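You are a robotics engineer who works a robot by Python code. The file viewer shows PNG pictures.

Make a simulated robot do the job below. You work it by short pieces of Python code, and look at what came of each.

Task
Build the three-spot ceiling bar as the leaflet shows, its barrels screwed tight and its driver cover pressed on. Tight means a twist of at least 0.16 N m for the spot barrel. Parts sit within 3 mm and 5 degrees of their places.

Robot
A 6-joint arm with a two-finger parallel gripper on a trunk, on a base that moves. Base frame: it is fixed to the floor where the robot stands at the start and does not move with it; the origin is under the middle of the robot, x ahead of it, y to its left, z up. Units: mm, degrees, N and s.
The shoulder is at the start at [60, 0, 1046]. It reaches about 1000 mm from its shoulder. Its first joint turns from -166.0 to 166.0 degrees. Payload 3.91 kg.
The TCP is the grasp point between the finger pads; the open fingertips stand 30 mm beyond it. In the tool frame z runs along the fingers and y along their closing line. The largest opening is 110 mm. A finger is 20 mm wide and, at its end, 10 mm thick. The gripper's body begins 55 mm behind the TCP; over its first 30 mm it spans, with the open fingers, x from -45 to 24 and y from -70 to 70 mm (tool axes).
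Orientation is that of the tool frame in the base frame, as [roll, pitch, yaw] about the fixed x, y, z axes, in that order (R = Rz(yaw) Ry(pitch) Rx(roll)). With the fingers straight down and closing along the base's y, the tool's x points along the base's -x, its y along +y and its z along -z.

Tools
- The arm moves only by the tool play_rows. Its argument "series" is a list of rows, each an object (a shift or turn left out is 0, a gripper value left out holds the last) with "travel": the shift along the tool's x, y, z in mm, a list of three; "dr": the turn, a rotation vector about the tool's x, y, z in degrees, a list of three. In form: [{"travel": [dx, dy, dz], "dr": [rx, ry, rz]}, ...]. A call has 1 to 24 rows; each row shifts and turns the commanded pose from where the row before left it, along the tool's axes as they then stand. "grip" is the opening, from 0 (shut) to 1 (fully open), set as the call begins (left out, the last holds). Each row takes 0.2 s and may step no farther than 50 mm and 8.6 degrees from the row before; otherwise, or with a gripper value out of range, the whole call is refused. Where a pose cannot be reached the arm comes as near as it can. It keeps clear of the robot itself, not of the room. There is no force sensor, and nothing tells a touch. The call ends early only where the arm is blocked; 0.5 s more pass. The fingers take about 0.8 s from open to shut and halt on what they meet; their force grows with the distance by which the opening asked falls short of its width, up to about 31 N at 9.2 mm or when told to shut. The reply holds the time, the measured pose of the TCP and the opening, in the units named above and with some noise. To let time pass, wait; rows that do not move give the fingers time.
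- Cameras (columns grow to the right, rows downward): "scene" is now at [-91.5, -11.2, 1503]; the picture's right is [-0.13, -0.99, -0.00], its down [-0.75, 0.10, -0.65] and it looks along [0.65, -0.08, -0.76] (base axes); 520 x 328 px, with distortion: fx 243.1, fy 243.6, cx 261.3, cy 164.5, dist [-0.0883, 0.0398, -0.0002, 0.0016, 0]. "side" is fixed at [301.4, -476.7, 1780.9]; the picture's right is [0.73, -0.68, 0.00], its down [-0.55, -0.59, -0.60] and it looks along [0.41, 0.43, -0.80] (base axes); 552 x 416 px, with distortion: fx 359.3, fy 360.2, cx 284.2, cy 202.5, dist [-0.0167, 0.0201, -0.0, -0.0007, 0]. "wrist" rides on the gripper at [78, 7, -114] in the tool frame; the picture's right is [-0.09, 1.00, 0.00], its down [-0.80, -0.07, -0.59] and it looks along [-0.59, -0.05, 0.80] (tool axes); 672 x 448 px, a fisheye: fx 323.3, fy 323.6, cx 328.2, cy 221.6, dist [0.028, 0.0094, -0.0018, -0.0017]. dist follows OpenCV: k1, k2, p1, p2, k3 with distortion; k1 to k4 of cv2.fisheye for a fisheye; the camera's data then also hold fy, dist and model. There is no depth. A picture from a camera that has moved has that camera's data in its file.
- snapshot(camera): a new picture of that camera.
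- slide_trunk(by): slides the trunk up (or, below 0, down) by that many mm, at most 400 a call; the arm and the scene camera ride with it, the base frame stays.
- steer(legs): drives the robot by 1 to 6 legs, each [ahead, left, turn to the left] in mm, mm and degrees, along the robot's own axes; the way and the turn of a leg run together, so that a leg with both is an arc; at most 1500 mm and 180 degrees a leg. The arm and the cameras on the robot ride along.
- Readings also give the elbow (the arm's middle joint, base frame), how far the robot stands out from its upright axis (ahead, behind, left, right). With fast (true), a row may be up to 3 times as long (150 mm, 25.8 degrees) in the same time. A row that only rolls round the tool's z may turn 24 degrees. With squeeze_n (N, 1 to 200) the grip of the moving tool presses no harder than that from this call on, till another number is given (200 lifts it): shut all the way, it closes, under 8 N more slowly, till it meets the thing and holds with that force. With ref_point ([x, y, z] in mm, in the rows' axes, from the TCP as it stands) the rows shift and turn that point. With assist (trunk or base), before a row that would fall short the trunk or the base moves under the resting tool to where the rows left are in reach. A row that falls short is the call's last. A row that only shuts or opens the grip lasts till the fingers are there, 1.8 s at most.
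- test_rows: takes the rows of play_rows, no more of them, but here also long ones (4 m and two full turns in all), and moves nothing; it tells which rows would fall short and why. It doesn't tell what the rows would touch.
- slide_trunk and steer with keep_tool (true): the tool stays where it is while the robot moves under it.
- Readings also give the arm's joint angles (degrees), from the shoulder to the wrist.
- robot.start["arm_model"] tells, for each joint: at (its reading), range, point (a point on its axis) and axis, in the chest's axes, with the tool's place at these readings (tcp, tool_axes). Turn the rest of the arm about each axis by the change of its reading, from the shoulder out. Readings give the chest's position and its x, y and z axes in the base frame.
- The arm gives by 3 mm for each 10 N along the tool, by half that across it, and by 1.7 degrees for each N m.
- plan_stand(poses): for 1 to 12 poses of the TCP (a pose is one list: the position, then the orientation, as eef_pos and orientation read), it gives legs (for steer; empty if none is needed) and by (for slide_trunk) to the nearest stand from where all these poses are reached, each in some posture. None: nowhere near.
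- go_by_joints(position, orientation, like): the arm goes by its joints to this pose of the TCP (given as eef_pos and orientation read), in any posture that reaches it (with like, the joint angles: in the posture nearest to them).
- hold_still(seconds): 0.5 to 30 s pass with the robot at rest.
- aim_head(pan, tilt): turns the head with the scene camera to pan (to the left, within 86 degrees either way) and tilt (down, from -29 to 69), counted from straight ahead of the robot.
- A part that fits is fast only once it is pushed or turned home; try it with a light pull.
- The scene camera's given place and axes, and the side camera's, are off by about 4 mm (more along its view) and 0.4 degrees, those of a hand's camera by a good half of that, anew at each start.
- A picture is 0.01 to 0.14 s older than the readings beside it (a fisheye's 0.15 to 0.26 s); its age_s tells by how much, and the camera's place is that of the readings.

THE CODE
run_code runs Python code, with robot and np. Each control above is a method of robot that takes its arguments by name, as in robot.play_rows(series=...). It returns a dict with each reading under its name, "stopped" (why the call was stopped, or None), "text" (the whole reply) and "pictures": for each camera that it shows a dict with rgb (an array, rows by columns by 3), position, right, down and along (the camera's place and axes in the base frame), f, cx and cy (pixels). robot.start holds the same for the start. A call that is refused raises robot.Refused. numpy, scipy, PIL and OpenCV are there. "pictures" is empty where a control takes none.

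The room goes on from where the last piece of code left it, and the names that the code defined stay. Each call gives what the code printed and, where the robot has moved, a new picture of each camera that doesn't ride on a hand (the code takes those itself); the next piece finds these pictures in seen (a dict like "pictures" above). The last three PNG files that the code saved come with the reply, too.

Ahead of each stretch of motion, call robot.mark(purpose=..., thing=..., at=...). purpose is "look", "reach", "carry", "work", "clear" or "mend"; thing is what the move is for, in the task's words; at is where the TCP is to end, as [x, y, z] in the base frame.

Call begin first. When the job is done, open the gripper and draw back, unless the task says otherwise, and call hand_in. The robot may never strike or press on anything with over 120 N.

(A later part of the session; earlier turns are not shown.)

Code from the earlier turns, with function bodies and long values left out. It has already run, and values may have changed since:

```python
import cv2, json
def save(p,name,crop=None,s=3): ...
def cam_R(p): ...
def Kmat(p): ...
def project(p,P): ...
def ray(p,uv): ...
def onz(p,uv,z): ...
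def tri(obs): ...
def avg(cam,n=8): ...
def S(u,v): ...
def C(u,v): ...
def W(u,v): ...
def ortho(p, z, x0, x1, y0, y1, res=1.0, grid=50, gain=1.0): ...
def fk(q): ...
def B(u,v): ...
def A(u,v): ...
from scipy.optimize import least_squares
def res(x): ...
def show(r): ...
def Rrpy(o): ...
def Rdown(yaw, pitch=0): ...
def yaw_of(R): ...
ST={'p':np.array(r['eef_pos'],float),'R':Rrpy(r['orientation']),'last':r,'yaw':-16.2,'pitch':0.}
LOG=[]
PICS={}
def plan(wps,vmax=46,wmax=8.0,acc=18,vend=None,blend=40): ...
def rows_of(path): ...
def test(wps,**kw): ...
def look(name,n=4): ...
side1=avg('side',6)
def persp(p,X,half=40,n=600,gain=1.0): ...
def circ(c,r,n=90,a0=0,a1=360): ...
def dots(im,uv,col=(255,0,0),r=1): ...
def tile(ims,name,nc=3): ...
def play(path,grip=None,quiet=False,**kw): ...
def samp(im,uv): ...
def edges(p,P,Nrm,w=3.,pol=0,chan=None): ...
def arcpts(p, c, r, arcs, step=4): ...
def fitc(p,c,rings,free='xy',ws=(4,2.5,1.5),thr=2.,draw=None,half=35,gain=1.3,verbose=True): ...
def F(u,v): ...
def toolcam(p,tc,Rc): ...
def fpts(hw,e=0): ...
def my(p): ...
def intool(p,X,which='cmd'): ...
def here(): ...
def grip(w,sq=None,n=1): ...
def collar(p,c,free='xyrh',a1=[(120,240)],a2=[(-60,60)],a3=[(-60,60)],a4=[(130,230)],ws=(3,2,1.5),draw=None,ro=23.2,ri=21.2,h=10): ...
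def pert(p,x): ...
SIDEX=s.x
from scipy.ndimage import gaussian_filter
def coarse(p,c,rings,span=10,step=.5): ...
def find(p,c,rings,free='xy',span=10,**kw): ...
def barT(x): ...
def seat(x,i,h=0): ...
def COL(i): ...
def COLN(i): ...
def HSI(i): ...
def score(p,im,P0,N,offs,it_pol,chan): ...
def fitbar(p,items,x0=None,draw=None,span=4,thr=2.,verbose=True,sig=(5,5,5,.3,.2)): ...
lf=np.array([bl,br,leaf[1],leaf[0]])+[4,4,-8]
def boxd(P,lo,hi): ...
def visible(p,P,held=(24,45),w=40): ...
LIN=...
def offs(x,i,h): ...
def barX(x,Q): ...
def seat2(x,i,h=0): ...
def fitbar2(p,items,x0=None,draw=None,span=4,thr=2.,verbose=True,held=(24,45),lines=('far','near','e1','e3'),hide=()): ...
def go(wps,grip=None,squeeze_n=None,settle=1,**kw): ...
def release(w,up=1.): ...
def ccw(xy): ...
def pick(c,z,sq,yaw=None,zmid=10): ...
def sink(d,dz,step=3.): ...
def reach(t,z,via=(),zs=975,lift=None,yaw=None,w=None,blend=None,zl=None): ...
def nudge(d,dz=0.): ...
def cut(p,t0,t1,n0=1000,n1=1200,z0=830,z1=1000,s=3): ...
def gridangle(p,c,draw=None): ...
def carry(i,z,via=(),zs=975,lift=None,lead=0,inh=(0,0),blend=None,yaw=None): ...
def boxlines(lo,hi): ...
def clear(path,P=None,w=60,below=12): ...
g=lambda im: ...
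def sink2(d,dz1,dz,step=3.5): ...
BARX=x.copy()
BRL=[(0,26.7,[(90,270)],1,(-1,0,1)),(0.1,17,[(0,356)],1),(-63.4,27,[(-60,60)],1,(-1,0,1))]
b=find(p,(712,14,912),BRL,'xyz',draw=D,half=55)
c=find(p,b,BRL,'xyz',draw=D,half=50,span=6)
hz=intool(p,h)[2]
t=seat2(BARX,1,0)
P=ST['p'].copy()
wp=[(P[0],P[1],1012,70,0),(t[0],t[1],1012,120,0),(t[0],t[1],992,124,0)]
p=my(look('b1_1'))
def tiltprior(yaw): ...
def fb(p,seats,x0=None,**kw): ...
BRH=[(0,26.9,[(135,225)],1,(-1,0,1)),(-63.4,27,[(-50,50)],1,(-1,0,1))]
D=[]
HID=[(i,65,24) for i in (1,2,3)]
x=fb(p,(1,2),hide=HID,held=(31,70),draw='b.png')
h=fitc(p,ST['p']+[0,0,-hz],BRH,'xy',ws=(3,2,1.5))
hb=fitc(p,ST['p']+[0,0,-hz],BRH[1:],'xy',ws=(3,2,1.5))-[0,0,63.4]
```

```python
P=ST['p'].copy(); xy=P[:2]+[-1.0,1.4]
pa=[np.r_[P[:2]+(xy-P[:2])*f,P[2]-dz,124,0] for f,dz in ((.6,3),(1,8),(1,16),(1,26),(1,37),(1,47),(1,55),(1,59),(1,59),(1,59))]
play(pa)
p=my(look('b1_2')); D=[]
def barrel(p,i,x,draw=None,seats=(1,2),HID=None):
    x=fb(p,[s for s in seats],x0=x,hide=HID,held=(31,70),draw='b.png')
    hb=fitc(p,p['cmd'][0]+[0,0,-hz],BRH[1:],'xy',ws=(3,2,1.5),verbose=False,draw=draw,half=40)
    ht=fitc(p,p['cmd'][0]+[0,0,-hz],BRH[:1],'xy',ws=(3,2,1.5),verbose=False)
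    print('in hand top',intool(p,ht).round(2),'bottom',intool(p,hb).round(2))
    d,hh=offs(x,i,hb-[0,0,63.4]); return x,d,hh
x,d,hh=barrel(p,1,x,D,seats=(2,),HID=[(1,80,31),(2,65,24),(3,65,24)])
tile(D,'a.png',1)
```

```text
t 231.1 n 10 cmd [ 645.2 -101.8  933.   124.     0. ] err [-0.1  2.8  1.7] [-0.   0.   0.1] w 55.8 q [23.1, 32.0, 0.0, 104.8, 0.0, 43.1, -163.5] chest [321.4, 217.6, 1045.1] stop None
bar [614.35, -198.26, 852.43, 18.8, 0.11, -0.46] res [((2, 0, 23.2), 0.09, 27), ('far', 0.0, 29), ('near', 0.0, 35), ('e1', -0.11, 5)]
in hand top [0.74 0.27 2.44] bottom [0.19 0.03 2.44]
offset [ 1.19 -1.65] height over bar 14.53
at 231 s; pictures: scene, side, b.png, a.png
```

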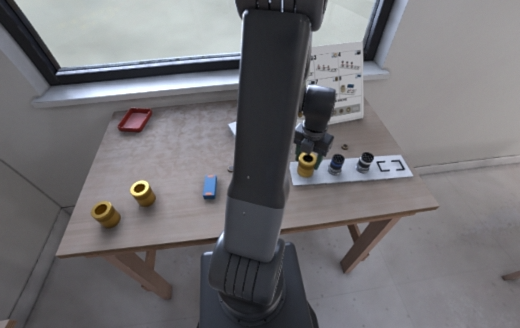

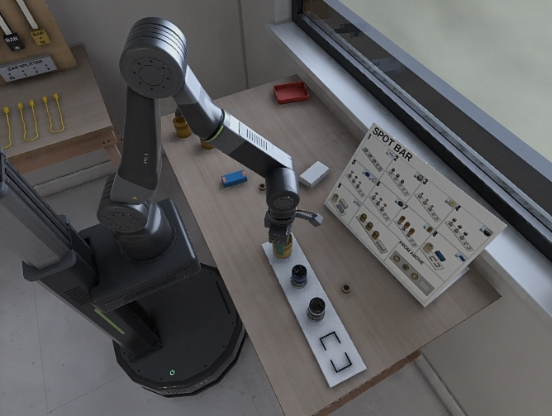

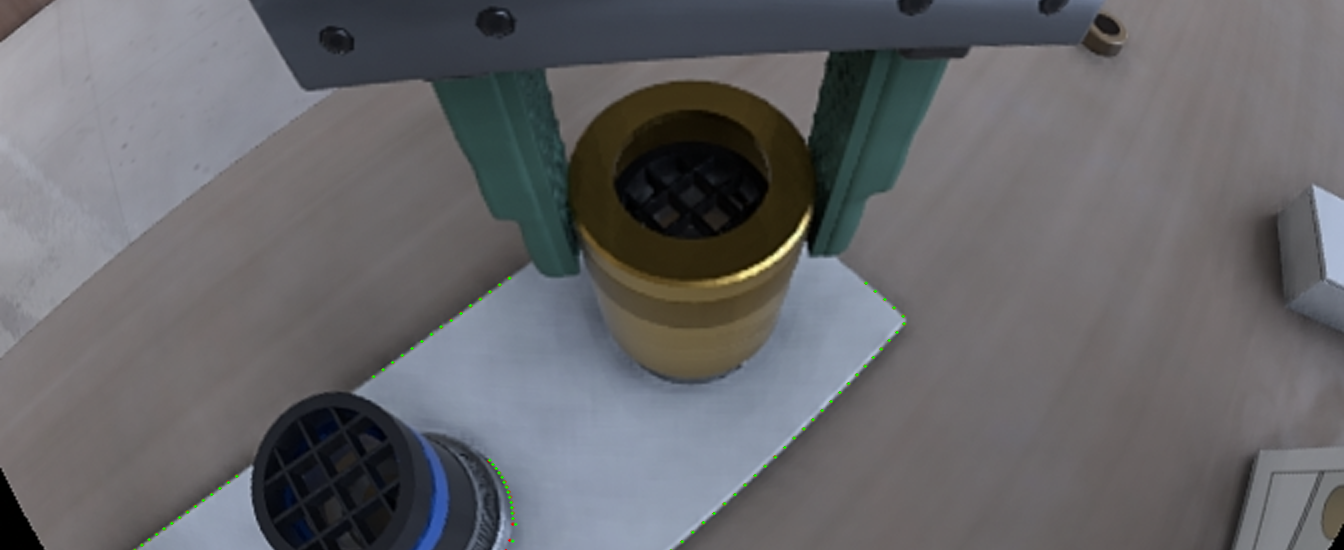

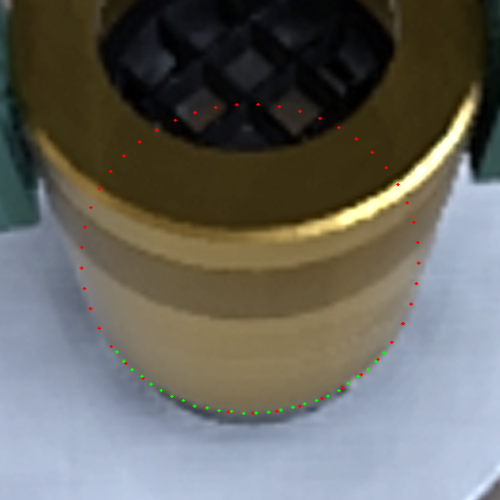

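```python
sink2([1.1,-1.5],2.5,10.5,step=3)
p=my(look('b1_3')); D=[]
x,d,hh=barrel(p,1,x,D,seats=(2,),HID=[(1,75,31),(2,65,24),(3,65,24)])
tile(D,'a.png',1)
```

```text
t 232.6 n 7 cmd [ 646.3 -103.3  922.5  124.     0. ] err [-0.6  1.5  7.1] [-0.17 -0.11  0.2 ] w 55.7 q [23.3, 32.8, 0.0, 104.4, 0.0, 42.7, -163.7] chest [321.9, 219.4, 1046.7] stop None
bar [613.44, -196.73, 845.6, 18.79, 0.16, -0.5] res [((2, 0, 23.2), 0.06, 23), ('far', -0.01, 30), ('near', 0.01, 34), ('e1', -0.05, 4)]
in hand top [-0.35  0.2   2.44] bottom [-0.14  0.06  2.44]
offset [-0.61  1.11] height over bar 10.78
at 233 s; pictures: scene, side, b.png, a.png
```

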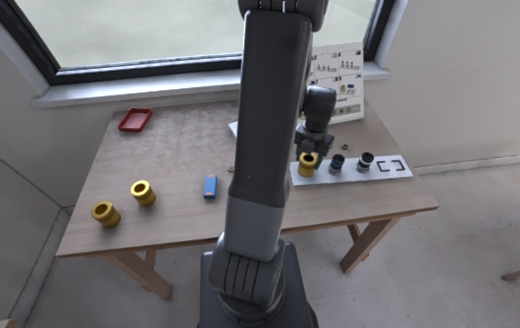

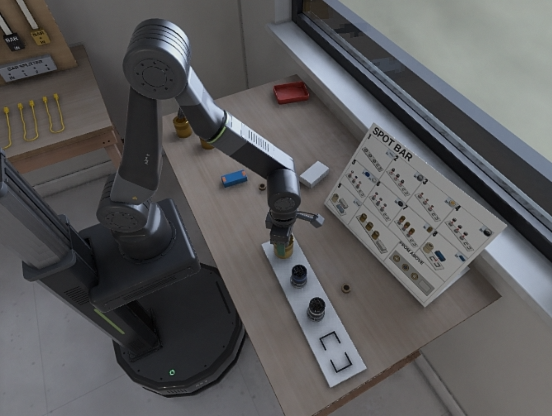

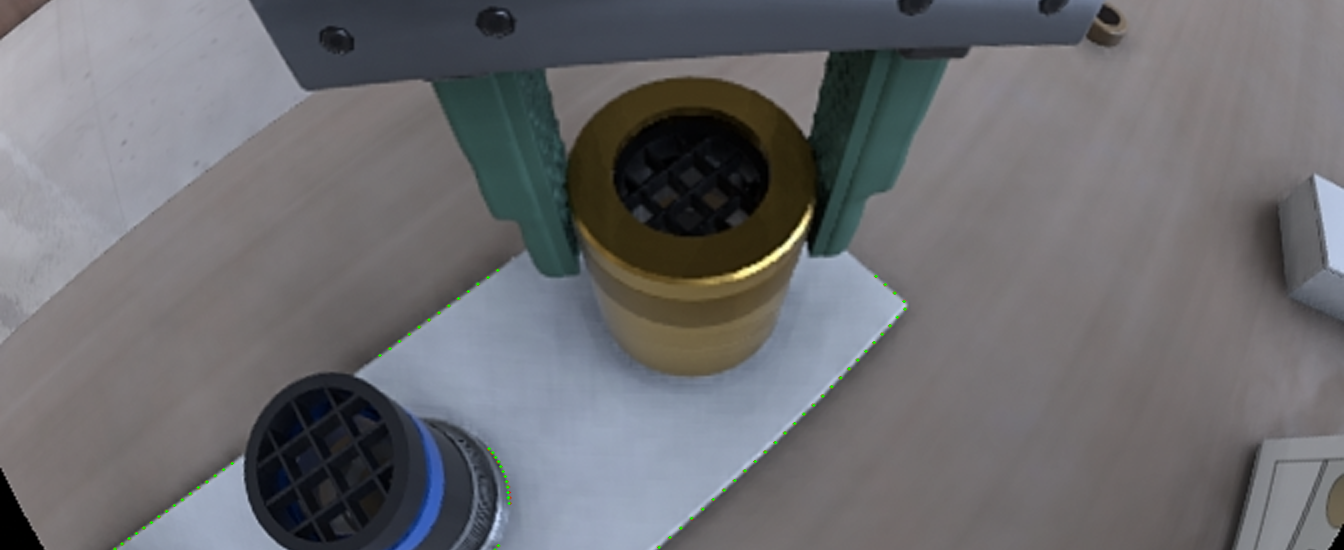

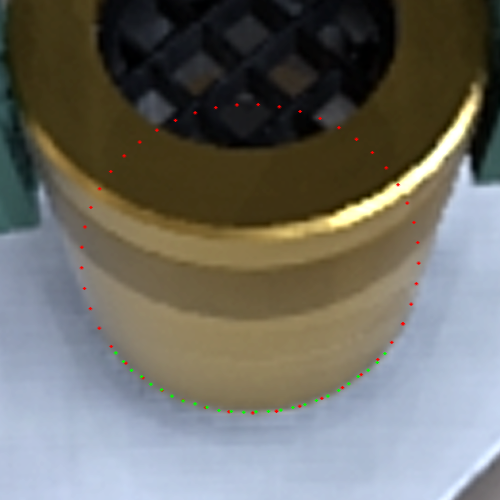

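```python
P=ST['p'].copy()
play([np.r_[P+np.array(v),124,0] for v in ((-.2,.4,3),(-.5,.9,4.5),(-.5,.9,4.5),(-.5,.9,4.5))])
p=my(look('b1_4')); D=[]
x,d,hh=barrel(p,1,x,D,seats=(2,),HID=[(1,75,31),(2,65,24),(3,65,24)])
ims=[]
for k in ('b1_2','b1_3','b1_4'):
    ims.append(cv2.resize((255*(PICS[k]['rgb'][::-1,::-1][180:350,270:420]/255.)**.6).astype(np.uint8),None,fx=4,fy=4,interpolation=cv2.INTER_CUBIC))
tile(ims,'a.png')
sn=pert(avg('side',4),SIDEX); sc_=avg('scene',4)
tile([persp(sn,seat2(x,1,25),70,600,1.6)[0],persp(sc_,seat2(x,1,25),70,600,1.)[0]],'c.png',2)
```

```text
t 233.5 n 4 cmd [ 645.8 -102.4  927.   124.     0. ] err [-0.1  0.6  2.6] [-0.17 -0.11  0.2 ] w 55.7 q [23.2, 32.7, 0.0, 104.5, 0.0, 42.7, -163.6] chest [322.1, 219.4, 1045.0] stop None
bar [612.96, -195.77, 850.07, 18.78, 0.18, -0.47] res [((2, 0, 23.2), 0.04, 24), ('far', -0.01, 30), ('near', -0.01, 34), ('e1', -0.06, 4)]
in hand top [-0.4   0.15  2.44] bottom [-0.15  0.07  2.44]
offset [-0.58  1.17] height over bar 10.78
at 234 s; pictures: scene, side, b.png, a.png, c.png
```

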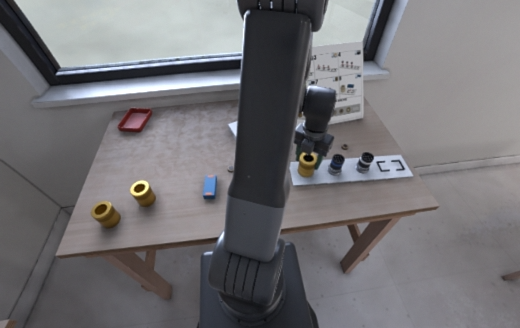

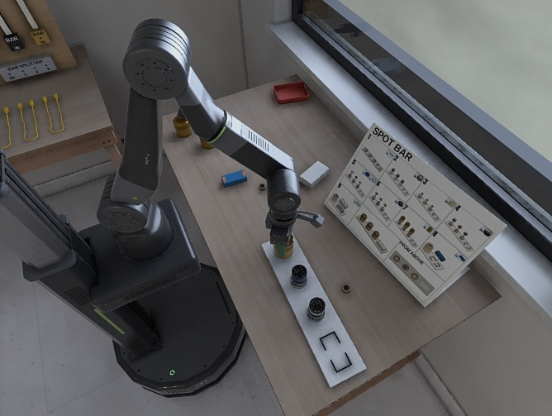

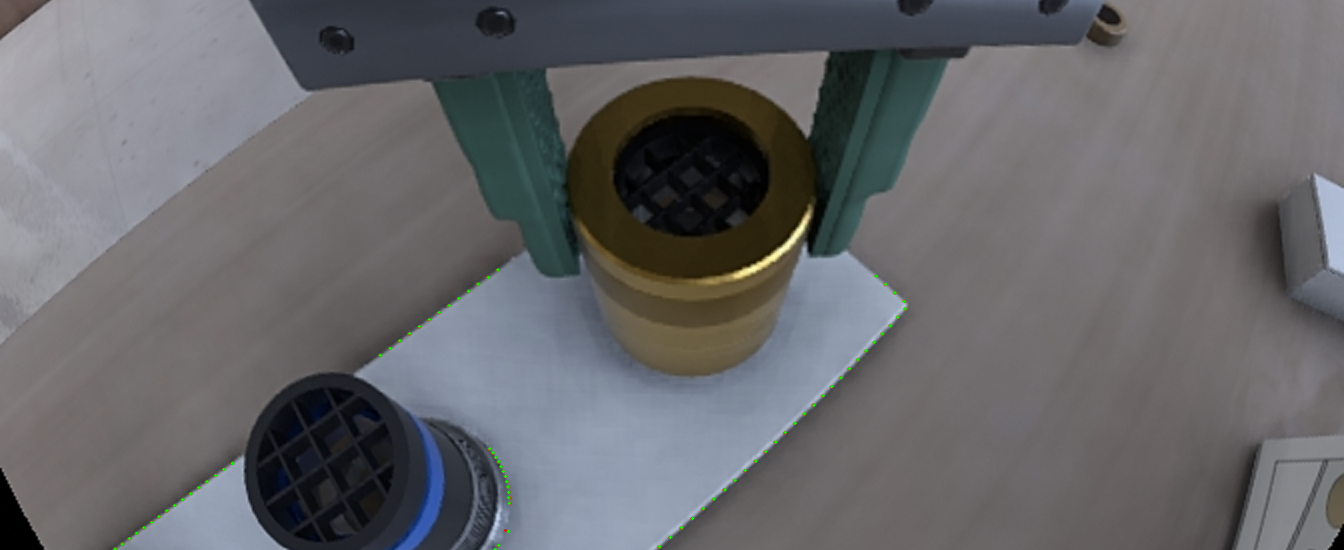

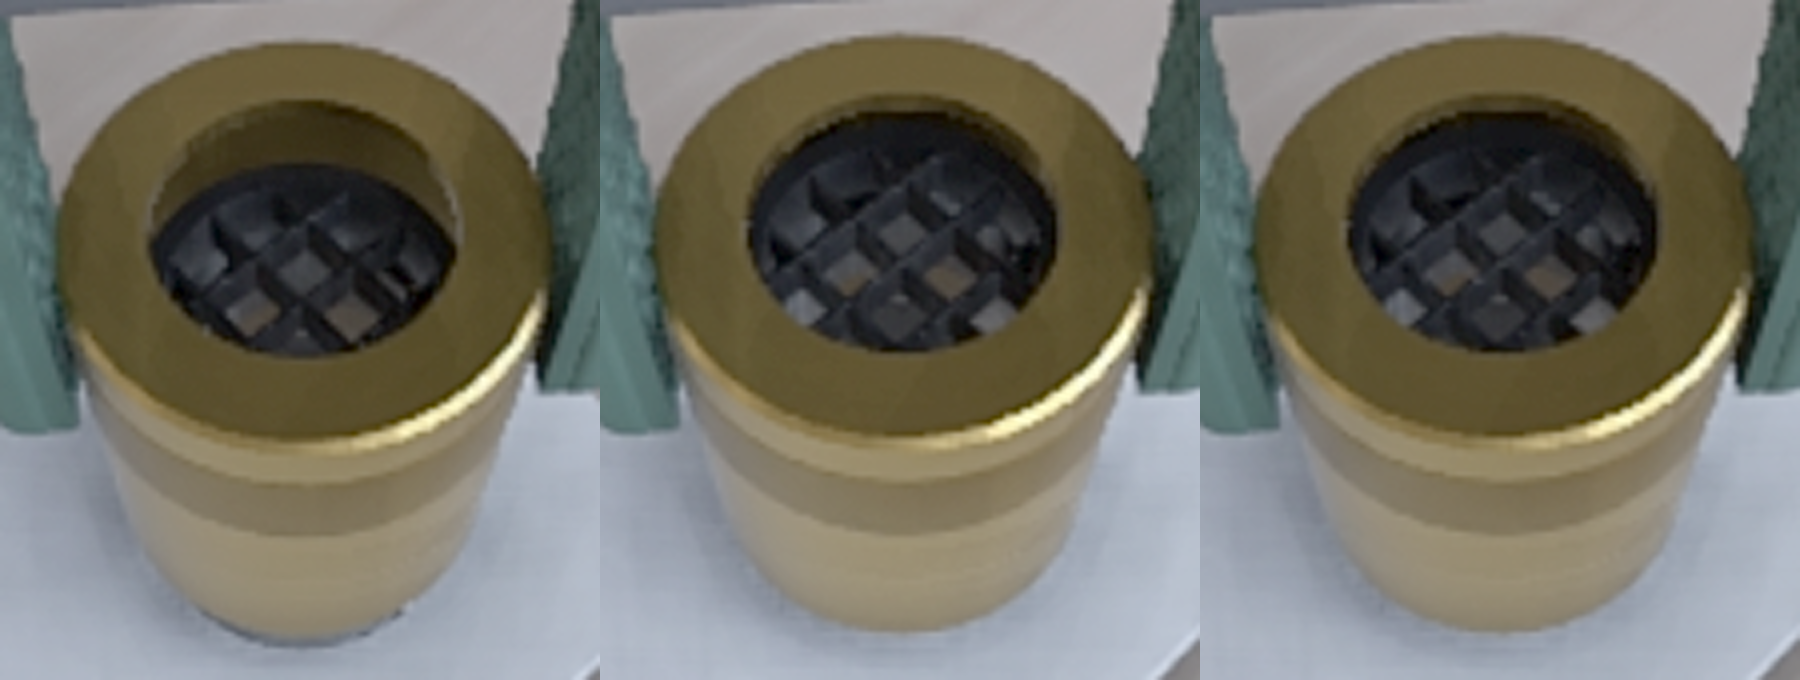

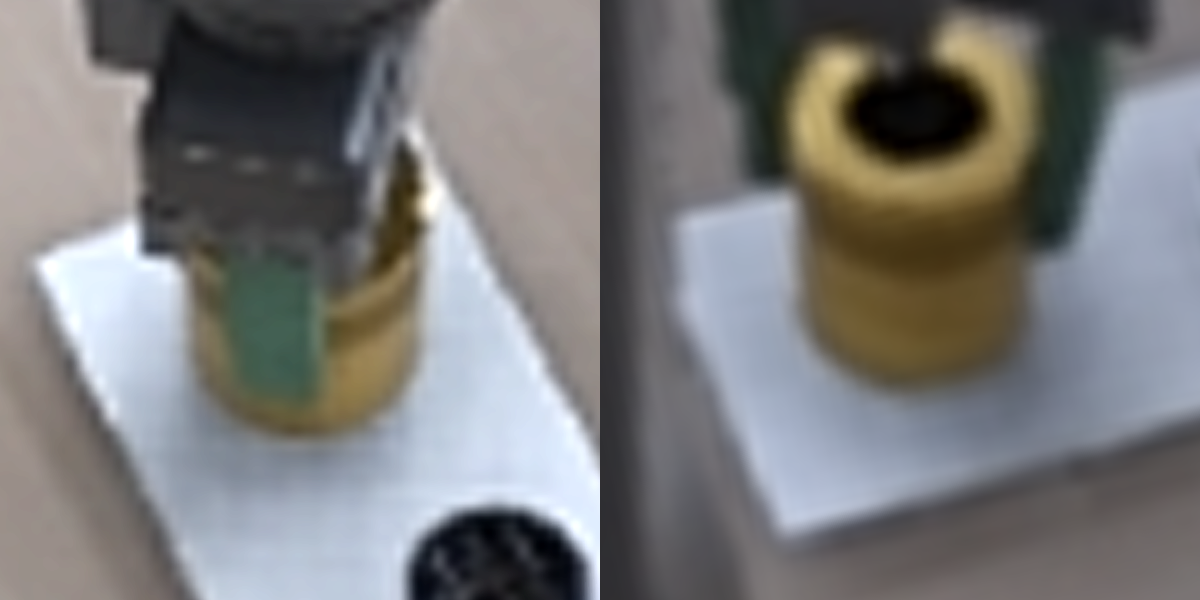

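```python
def turn(deg,dz=0.,step=15,sq=None,dxy=(0,0),settle=2):
    P=ST['p'].copy(); y0=ST['yaw']; n=int(np.ceil(abs(deg)/step)); 
    w=np.ones(n); 
    if n>2: w=np.r_[.5,np.ones(n-1),.5]
    s=np.cumsum(w)/w.sum()
    pa=[np.r_[P+np.r_[dxy,dz]*f,y0-deg*f,0] for f in s]; kw={}
    if sq is not None: kw['squeeze_n']=sq
    if (dz or any(dxy)) and abs(deg)/w.sum()>8.5: kw['fast']=True
    return play(pa+[pa[-1]]*settle,**kw)
TURN=[]
def state(name,i,x,seats,HID,draw=None):
    p=my(look(name)); x=fb(p,seats,x0=x,hide=HID,held=(31,70),draw='b.png')
    c0=seat2(x,i,72)
    rings=[(0,26.9,[(135,225)],1,(-1,0,1)),(0,17,[(-80,80)],0),(-63.4,27,[(-50,50)],1,(-1,0,1))]
    c=fitc(p,p['cmd'][0]+[0,0,-1.3],rings,'xyz',ws=(4,3,2,1.5),verbose=False,draw=draw,half=50)
    print('in hand',intool(p,c).round(2)); d,hh=offs(x,i,c); TURN.append((i,ST['yaw'],hh,x[3])); return p,x,d,hh
D=[]
HB=[(1,75,31),(2,65,24),(3,65,24)]
p,x,d,hh=state('b1_4',1,x,(2,),HB,D)
robot.mark(purpose='work',thing='spot barrel 1',at=[646,-102,922])
turn(90,sq=12)
p,x,d,hh=state('b1_5',1,x,(2,),HB,D)
tile(D,'a.png',2)
```

```text
bar [612.94, -195.8, 850.07, 18.79, 0.2, -0.5] res [((2, 0, 23.2), 0.05, 23), ('far', -0.01, 30), ('near', 0.01, 34), ('e1', -0.07, 4)]
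in hand [-0.39  0.33  2.27]
offset [-0.84  1.06] height over bar 74.32
t 235.4 n 9 cmd [ 645.8 -102.4  927.    34.     0. ] err [-1.6  1.   4.3] [0.08 0.06 0.1 ] w 55.8 q [23.3, 32.8, 0.0, 104.6, -0.2, 42.6, -73.5] chest [321.7, 219.5, 1045.1] stop None
bar [614.16, -195.88, 851.96, 19.4, -0.45, 0.19] res [((2, 0, 23.2), 0.01, 27), ('far', -0.0, 25), ('near', 0.02, 30)]
in hand [-0.05  0.35  1.51]
offset [2.17 0.96] height over bar 74.32
at 235 s; pictures: scene, side, b.png, a.png
```

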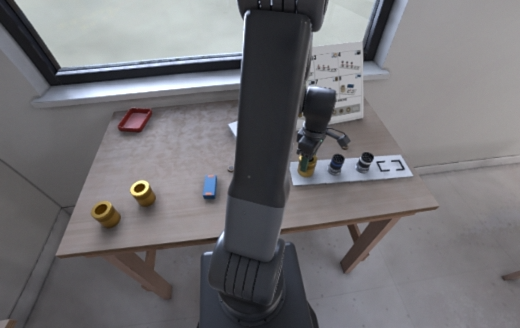

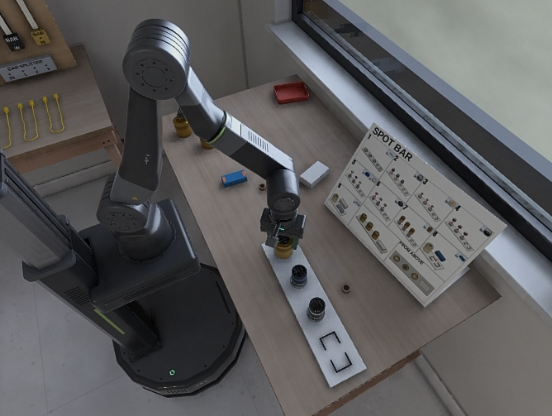

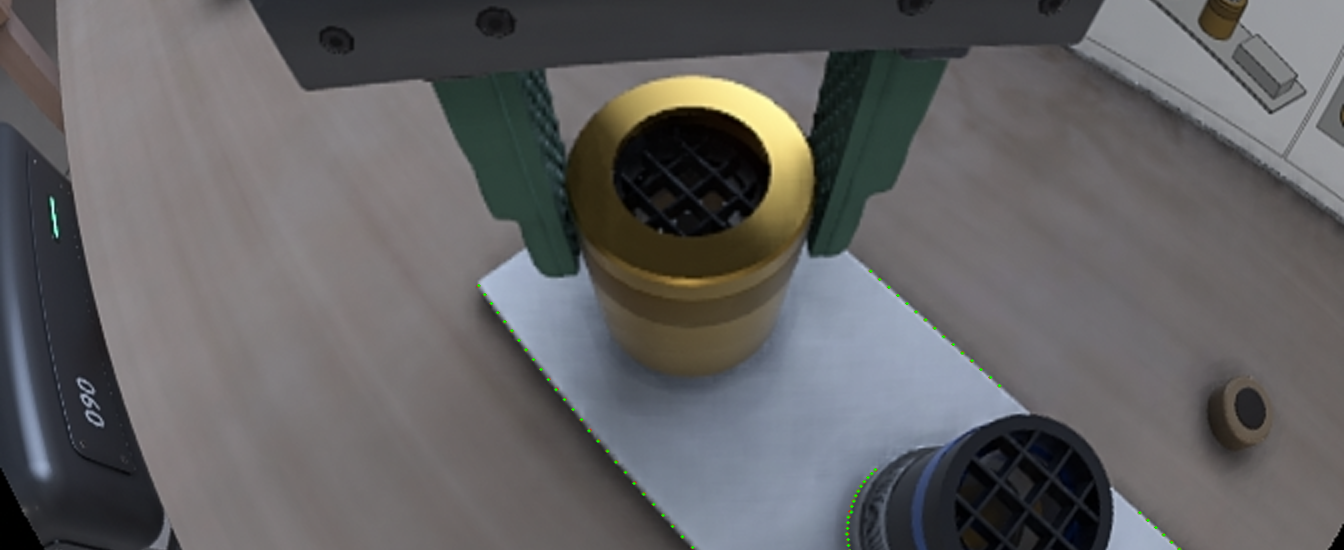

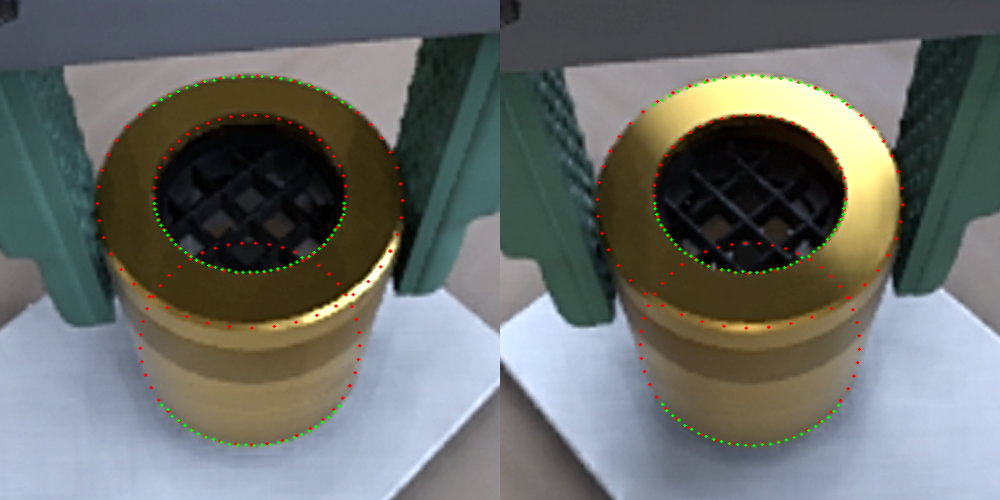

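```python
def state(name,i,x,seats,HID,draw=None):
    p=my(look(name)); x=fb(p,seats,x0=x,hide=HID,held=(31,70),draw='b.png')
    rings=[(0,27.6,[(135,225)],1,(-1,0,1)),(0,17.45,[(-80,80)],0)]
    # the barrel's top, taken to be on the collar's axis: height from where its ray meets that axis
    c=fitc(p,p['cmd'][0]+[0,0,-4.5],rings,'xy',ws=(4,3,2,1.5),verbose=False,draw=draw,half=50)
    r_=c-p['position']; a=seat2(x,i,0); u=seat2(x,i,1)-a
    s=np.linalg.lstsq(np.c_[r_,-u],a-p['position'],rcond=None)[0]; miss=p['position']+r_*s[0]-a-u*s[1]
    toolh=p['cmd'][0][2]-a[2]
    print('yaw',ST['yaw'],'in hand',intool(p,c).round(2),'top on axis',s[1].round(2),'miss',miss.round(2),'tool over bar',toolh.round(2),'axis in tool',intool(p,seat2(x,i,55)).round(2))
    TURN.append((i,ST['yaw'],s[1],toolh,x[3])); return p,x
def state_old(name,i,x,seats,HID):
    global look
    lk=look; look=lambda n:PICS[n]
    try: return state(name,i,x,seats,HID)
    finally: look=lk
state_old('b1_4',1,np.array([612.94,-195.8,850.07,18.79,0,0]),(2,),HB); state_old('b1_5',1,x,(2,),HB)
turn(120,dz=-1.2,step=20)
D=[]; p,x=state('b1_6',1,x,(2,),HB,D); tile(D,'a.png',1)
```

```text
bar [613.58, -193.67, 848.28, 18.72, -0.06, 1.18] res [((2, 0, 23.2), -0.13, 23), ('far', -0.0, 31), ('near', -0.02, 34), ('e1', 0.29, 4)]
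yaw 34.0 in hand [-2.19  0.19  4.5 ] top on axis 74.46 miss [-2.69 -1.36  0.05] tool over bar 78.82 axis in tool [-2.01 -2.53 23.83]
bar [614.16, -195.87, 851.97, 19.4, -0.47, 0.19] res [((2, 0, 23.2), -0.0, 27), ('far', 0.01, 25), ('near', 0.02, 30)]
yaw 34.0 in hand [-2.21  0.18  4.5 ] top on axis 71.08 miss [-0.11  0.2  -0.  ] tool over bar 75.85 axis in tool [-2.24 -0.1  20.85]
t 237.3 n 9 cmd [ 645.8 -102.4  925.8  -86.     0. ] err [-0.1  1.3  5.3] [0.09 0.11 0.5 ] w 55.8 q [23.2, 32.9, 0.0, 104.6, 0.1, 42.6, 46.2] chest [321.6, 220.0, 1045.8] stop None
bar [612.77, -198.4, 851.56, 19.4, -0.73, 0.52] res [((2, 0, 23.2), 0.05, 8), ('far', 0.08, 8), ('near', 0.08, 18), ('e1', 0.01, 24)]
yaw -86.0 in hand [-2.2   0.17  4.5 ] top on axis 72.63 miss [-0.77  0.01  0.01] tool over bar 75.52 axis in tool [-1.29  0.81 20.53]
at 237 s; pictures: scene, side, b.png, a.png
```

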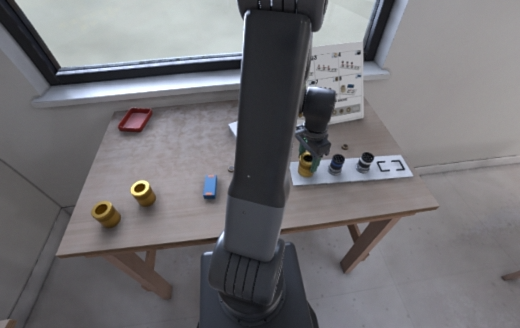

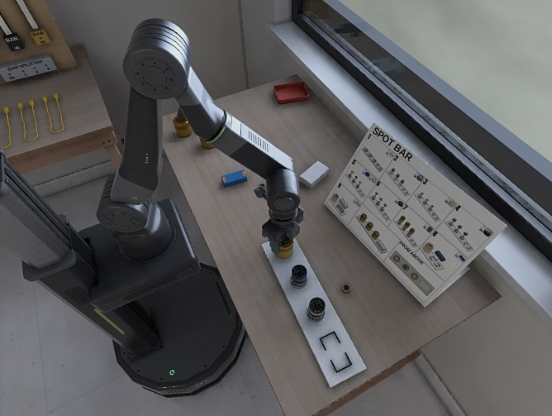

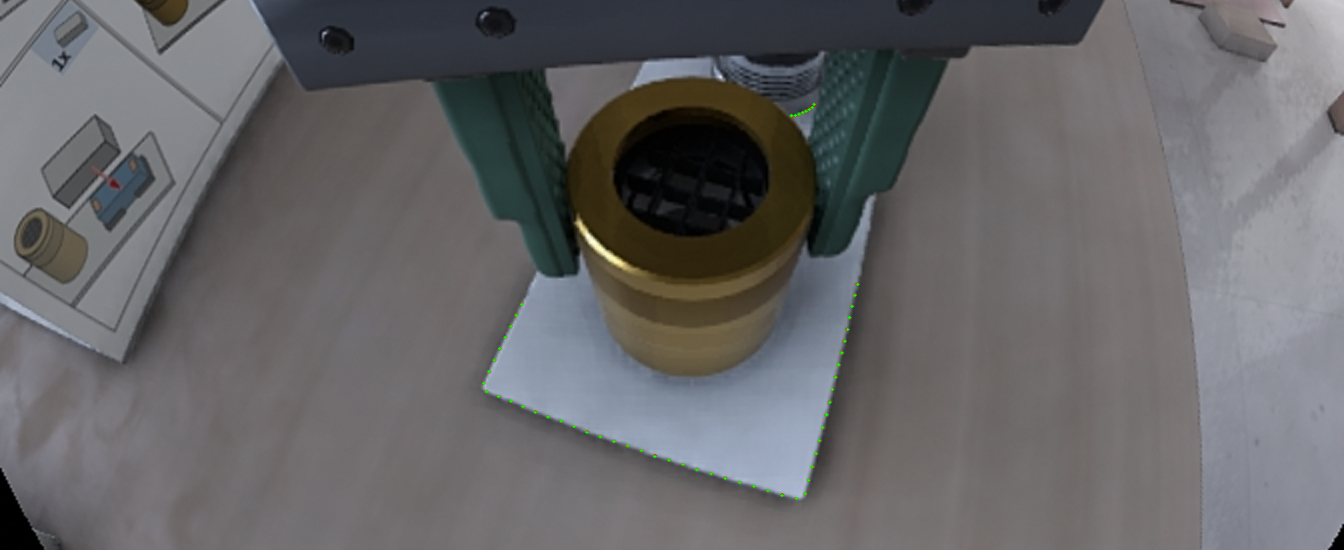

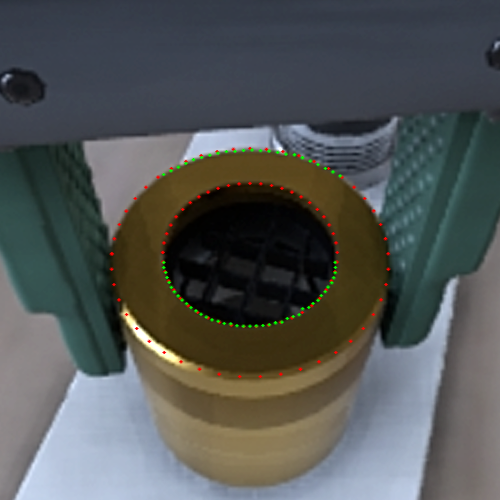

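```python
sn2=pert(avg('side',10),SIDEX); sc2=avg('scene',10); sd1=pert(side1,SIDEX)
s1=np.array([646,-102,880.])
tile([persp(sn,s1,60,600,1.6)[0],persp(sn2,s1,60,600,1.6)[0],persp(sc_,s1,60,600,1.)[0],persp(sc2,s1,60,600,1.)[0]],'a.png',2)
def barside(q,x0=None,lines=('far','near','e1','e3'),rng=(-268,60)):
    x=np.array([614.5,-198,855,18.6,0,0.]) if x0 is None else x0.copy()
    for w in (2.5,1.5):
        E=[]
        for k in lines:
            a,b,nn_=LIN[k]
            if k in('far','near'): a=(a[0],rng[0]); b=(b[0],rng[1])
            Q=np.linspace(np.r_[a,0],np.r_[b,0],40 if k in('far','near') else 16); N=np.tile(np.r_[nn_,0.],(len(Q),1))
            e,n,m=edges(q,barX(x,Q),barX(x,N)-x[:3],w,-1,(-.5,0,1)); ok=m>3; E.append((Q[ok],e[ok],n[ok]))
        f=lambda v:np.concatenate([((project(q,barX(np.r_[v[:2],855,v[2],0,0],Q))-e)*n).sum(1) for Q,e,n in E])
        v=least_squares(f,x[[0,1,3]],loss='soft_l1',f_scale=.2).x; x[[0,1,3]]=v
    return x[[0,1,3]].round(2)
for nm,q in (('start',sd1),('before turn',sn),('now',sn2)): print(nm,barside(q,lines=('far','near','e3')))
for nm,q in (('before turn',sn),('now',sn2)):
    bx=barside(q,lines=('far','near','e3')); a=seat2(np.r_[bx[:2],855,bx[2],0,0],1,0)
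    c=fitc(q,a+[0,0,7],[(0,27.7,[(-50,50)],1,(-1,0,1))],'xy',ws=(3,2,1.5),verbose=False); r_=c-q['position']
    s=np.linalg.lstsq(np.c_[r_,[0,0,-1.]],a-q['position'],rcond=None)[0]; print(nm,'lower edge over bar',s[1].round(2))
for w,o in LOG[-6:]:
    t_,R_,_=fk(o['joint angles']); X=np.array(o['chest position'])+np.array(o['chest axes']).T@t_; print(w.round(1),o['eef_pos'],X.round(1),o['orientation'],o['gripper_width'])
```

```text
start [ 613.55 -198.01   18.39]
before turn [ 613.38 -197.87   18.33]
now [ 613.36 -197.83   18.32]
before turn lower edge over bar 6.58
now lower edge over bar 6.75
[ 646.2 -103.2  992.   124.     0. ] [645.2, -103.1, 992.2] [ 645.5 -102.8  992.7] [-179.9, 0.1, -55.9] 55.8
[ 645.2 -101.8  933.   124.     0. ] [645.1, -99.0, 934.7] [644.  -99.2 934.6] [180.0, 0.0, -55.9] 55.8
[ 646.3 -103.3  922.5  124.     0. ] [645.7, -101.8, 929.6] [ 646.1 -100.5  932.4] [180.0, -0.2, -55.8] 55.7
[ 645.8 -102.4  927.   124.     0. ] [645.7, -101.8, 929.6] [646.1 -99.6 930.8] [180.0, -0.2, -55.8] 55.7
[ 645.8 -102.4  927.    34.     0. ] [644.2, -101.4, 931.3] [ 644.5 -100.1  930.1] [179.9, 0.0, -145.9] 55.8
[ 645.8 -102.4  925.8  -86.     0. ] [645.7, -101.1, 931.1] [644.9 -98.2 930. ] [-179.9, -0.1, 94.5] 55.8
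at 237 s; pictures: a.png
```

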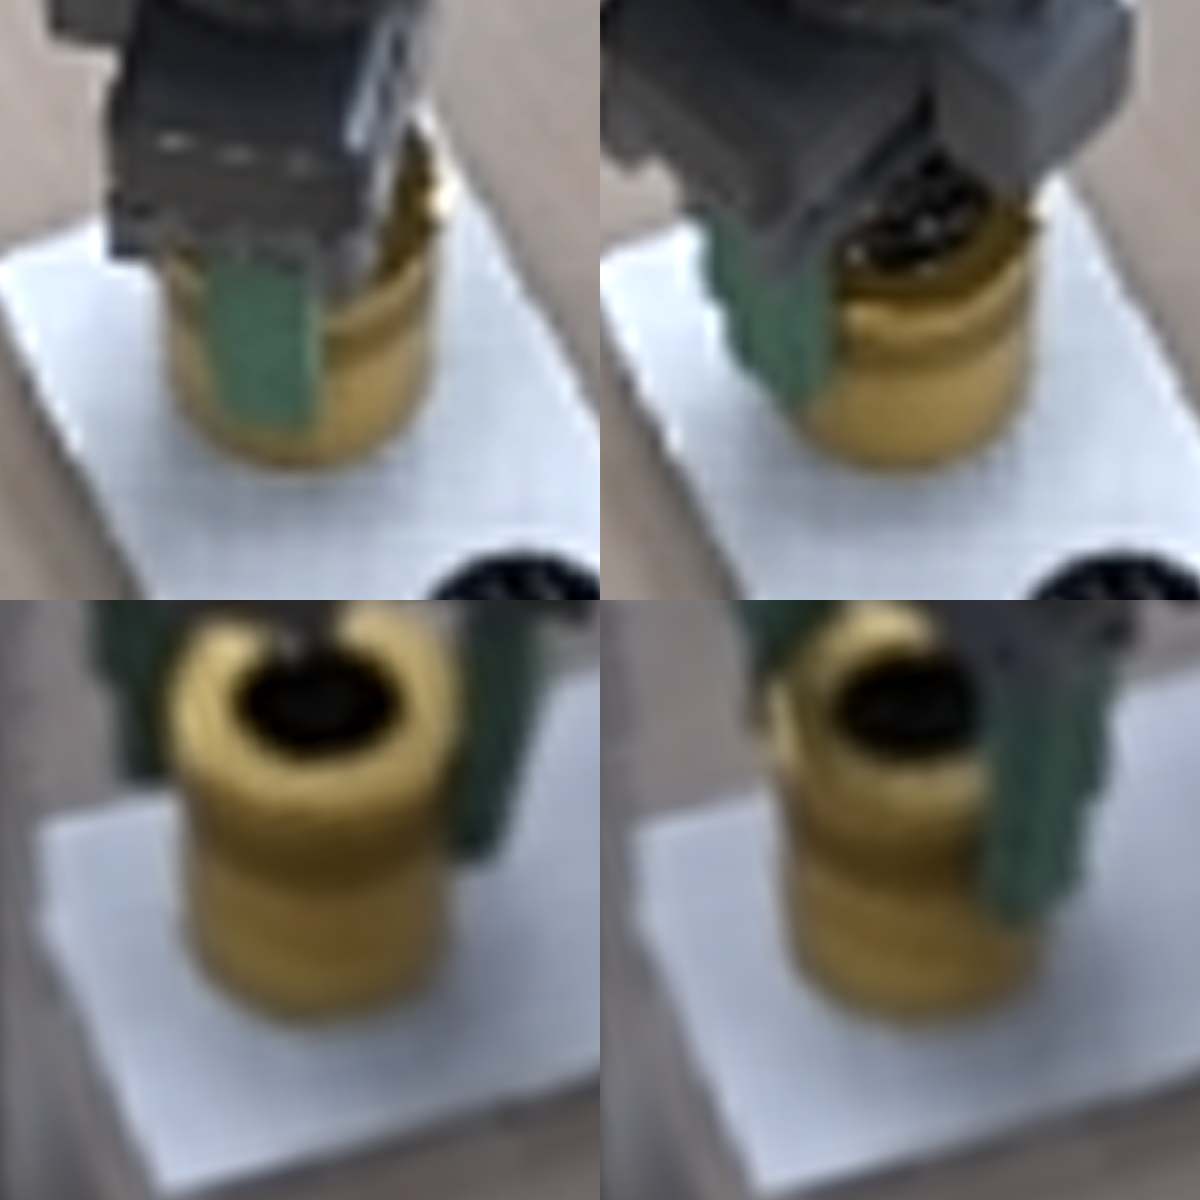

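```python
p=look('b1_6b',24)
ims=[];ims2=[]
for k in ('b1_2','b1_4','b1_5','b1_6b'):
    a=PICS[k]['rgb'][::-1,::-1][183:345,275:415].astype(float)
    g=a.mean(2); hp=(g-gaussian_filter(g,2.5))/(gaussian_filter(g,2.5)+10)
    ims.append(cv2.resize(np.clip(128+hp*2500,0,255).astype(np.uint8),None,fx=3.3,fy=3.3,interpolation=cv2.INTER_CUBIC)[...,None].repeat(3,2))
    ims2.append(cv2.resize((255*(a/255.)**.7).astype(np.uint8),None,fx=3.3,fy=3.3,interpolation=cv2.INTER_CUBIC))
tile(ims2+ims,'a.png',4)
def leafview(q,u0,u1,v0,v1,s=6):
    # u along the sheet from its left edge, v up from its lower edge, mm
    ex=(lf[1]-lf[0]); ex/=np.linalg.norm(ex); ey=lf[3]-lf[0]; ey/=np.linalg.norm(ey)
    U,V=np.meshgrid(np.arange(u0,u1,1/s),np.arange(v1,v0,-1/s)); uv=project(q,lf[0]+U.reshape(-1,1)*ex+V.reshape(-1,1)*ey).astype(np.float32)
    return np.clip(cv2.remap(q['rgb'],uv[:,0].reshape(U.shape),uv[:,1].reshape(U.shape),cv2.INTER_CUBIC)*1.7,0,255).astype(np.uint8)
tile([leafview(my('bC_1'),0,130,0,100),leafview(my('b1_6b'),0,130,0,100),leafview(my('louv3_4'),100,230,0,100),leafview(my('b1_5'),130,260,0,100)],'c.png',2)
```

```text
at 237 s; pictures: a.png, c.png
```

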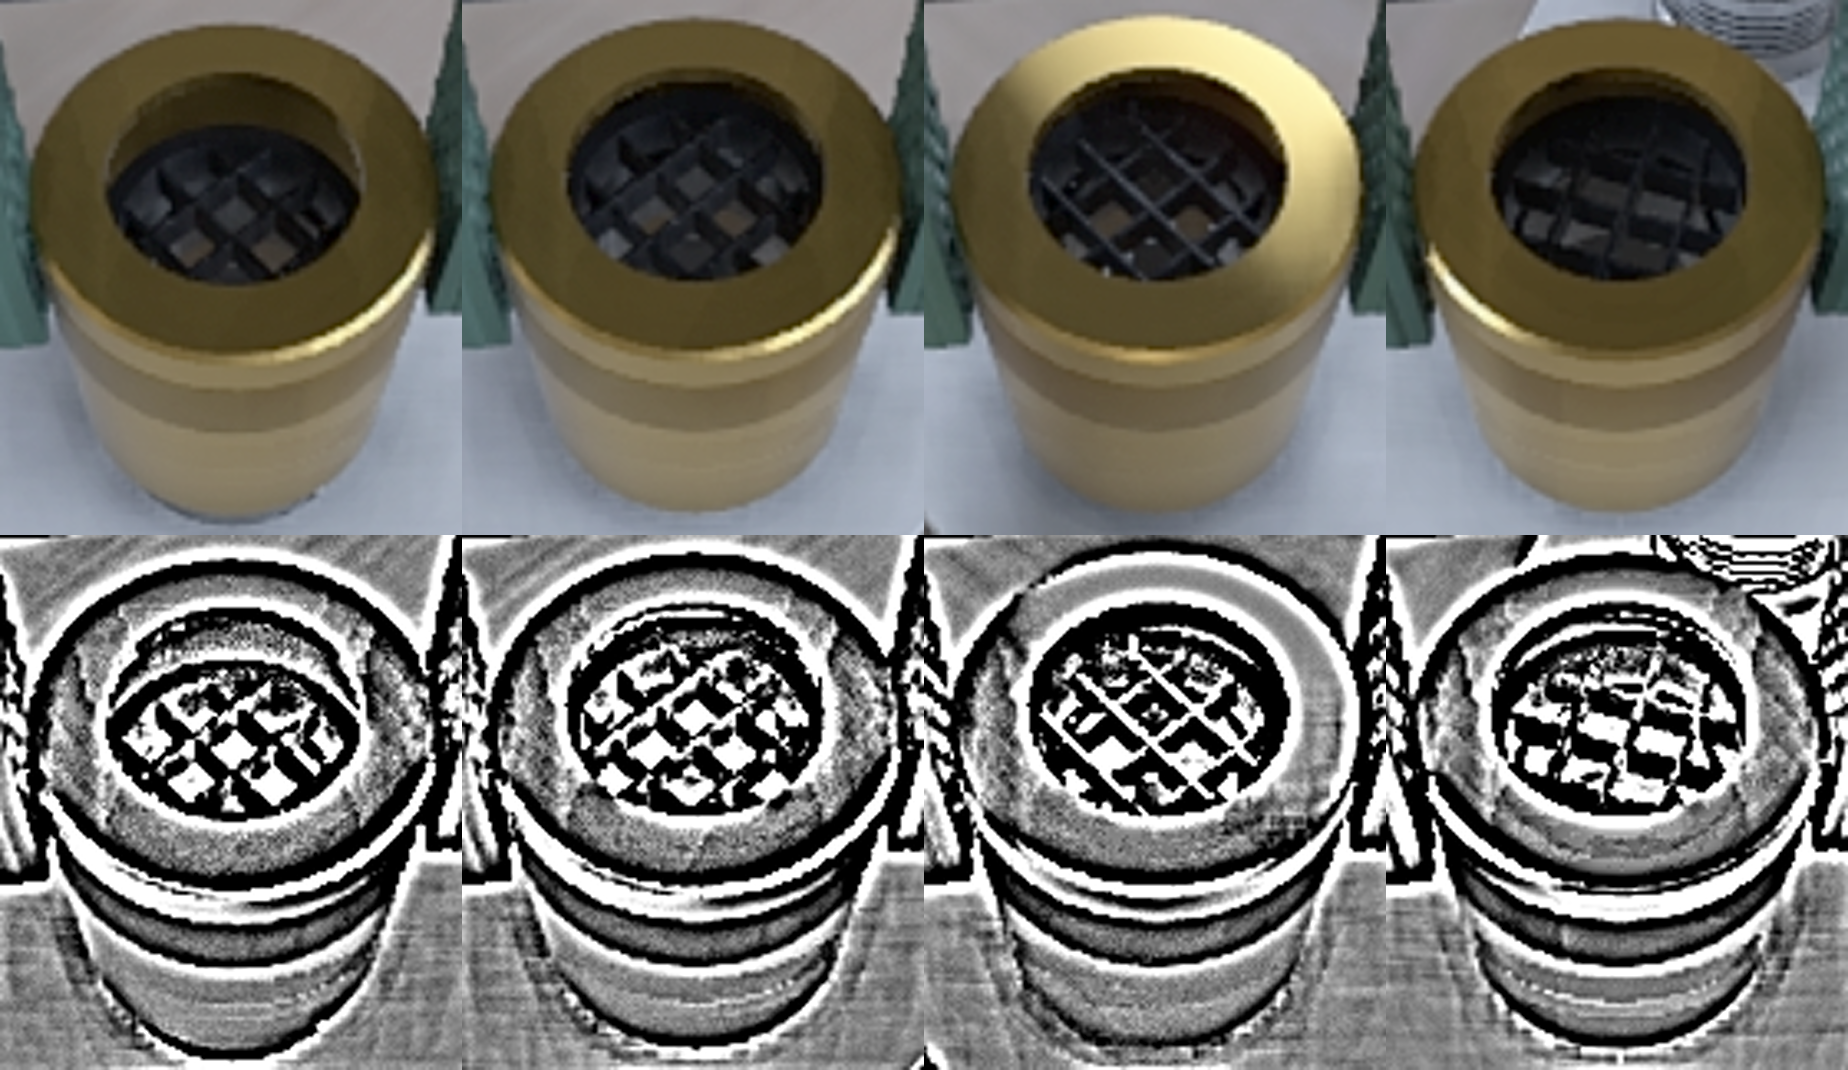

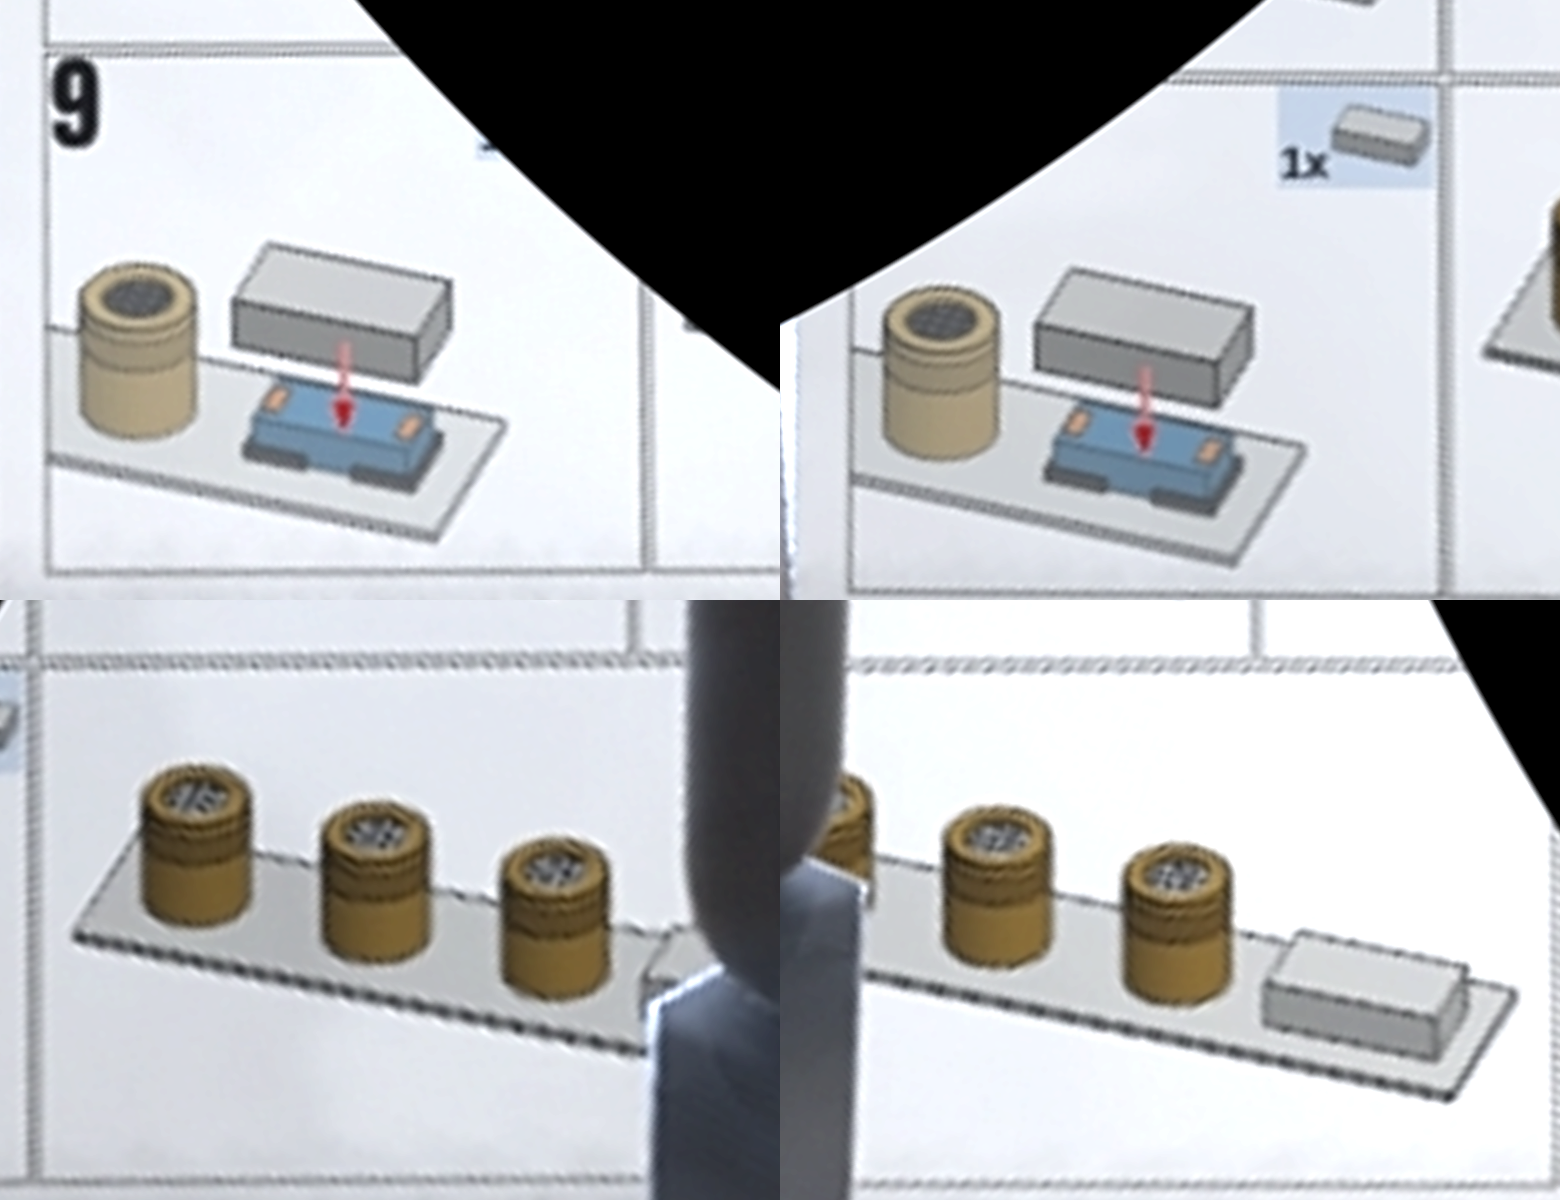

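```python
def orbit(deg,ax,inh,dz=0.,step=15,sq=None,settle=2):
    """turn clockwise about the upright axis ax (base xy), which lies at inh in the tool"""
    P=ST['p'].copy(); y0=ST['yaw']; n=int(np.ceil(abs(deg)/step)); w=np.r_[.5,np.ones(n-1),.5] if n>2 else np.ones(n)
    s=np.cumsum(w)/w.sum(); tcp=lambda y:np.array(ax[:2])-(Rdown(y)@np.r_[inh,0])[:2]
    e0=P[:2]-tcp(y0); pa=[]
    for k,f in enumerate(s):
        y=y0-deg*f; pa.append(np.r_[tcp(y)+e0*max(0,1-(k+1)/2),P[2]+dz*f,y,0])
    kw={}
    if sq is not None: kw['squeeze_n']=sq
    if abs(deg)/w.sum()>8.5: kw['fast']=True
    return play(pa+[pa[-1]]*settle,**kw)
def sidecheck(i,n=8,draw=None):
    q=pert(avg('side',n),SIDEX); bx=barside(q,lines=('far','near','e3')); a=seat2(np.r_[bx[:2],855,bx[2],0,0],i,0)
    out=[]
    for h0 in (5,):
        c=fitc(q,a+[0,0,h0],[(0,27.7,[(-45,45)],1,(-1,0,1))],'xy',ws=(3,2,1.5),verbose=False); r_=c-q['position']
        out.append(np.linalg.lstsq(np.c_[r_,[0,0,-1.]],a-q['position'],rcond=None)[0][1].round(2))
    print('side: bar',bx,'lower edge',out)
    if draw is not None: draw.append(persp(q,a+[0,0,25],60,500,1.6)[0]); draw.append(persp(avg('scene',n),a+[0,0,25],60,500,1.)[0])
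    return bx
AX=np.array([646.3,-102.6]); INH=np.array([-1.9,.1])
orbit(120,AX,INH)
D=[]; p,x=state('b1_7',1,x,(2,),HB,D); sidecheck(1,draw=D); tile(D,'a.png')
```

```text
t 239.6 n 11 cmd [ 648.1 -103.3  925.8 -206.     0. ] err [-1.7  2.   3.2] [ 0.  -0.   0.3] w 55.8 q [23.1, 33.1, 0.0, 104.4, 0.0, 42.5, 166.4] chest [321.2, 219.5, 1045.8] stop None
bar [614.16, -197.39, 851.06, 19.11, 0.27, -0.43] res [((2, 0, 23.2), 0.28, 25), ('far', -0.09, 73), ('near', 0.05, 18), ('e1', 0.09, 11)]
yaw -206.0 in hand [-2.17  0.19  4.5 ] top on axis 70.45 miss [0.14 0.23 0.  ] tool over bar 74.27 axis in tool [-1.61  0.42 19.27]
side: bar [ 613.32 -197.86   18.32] lower edge [np.float64(5.56)]
at 240 s; pictures: scene, side, b.png, a.png
```

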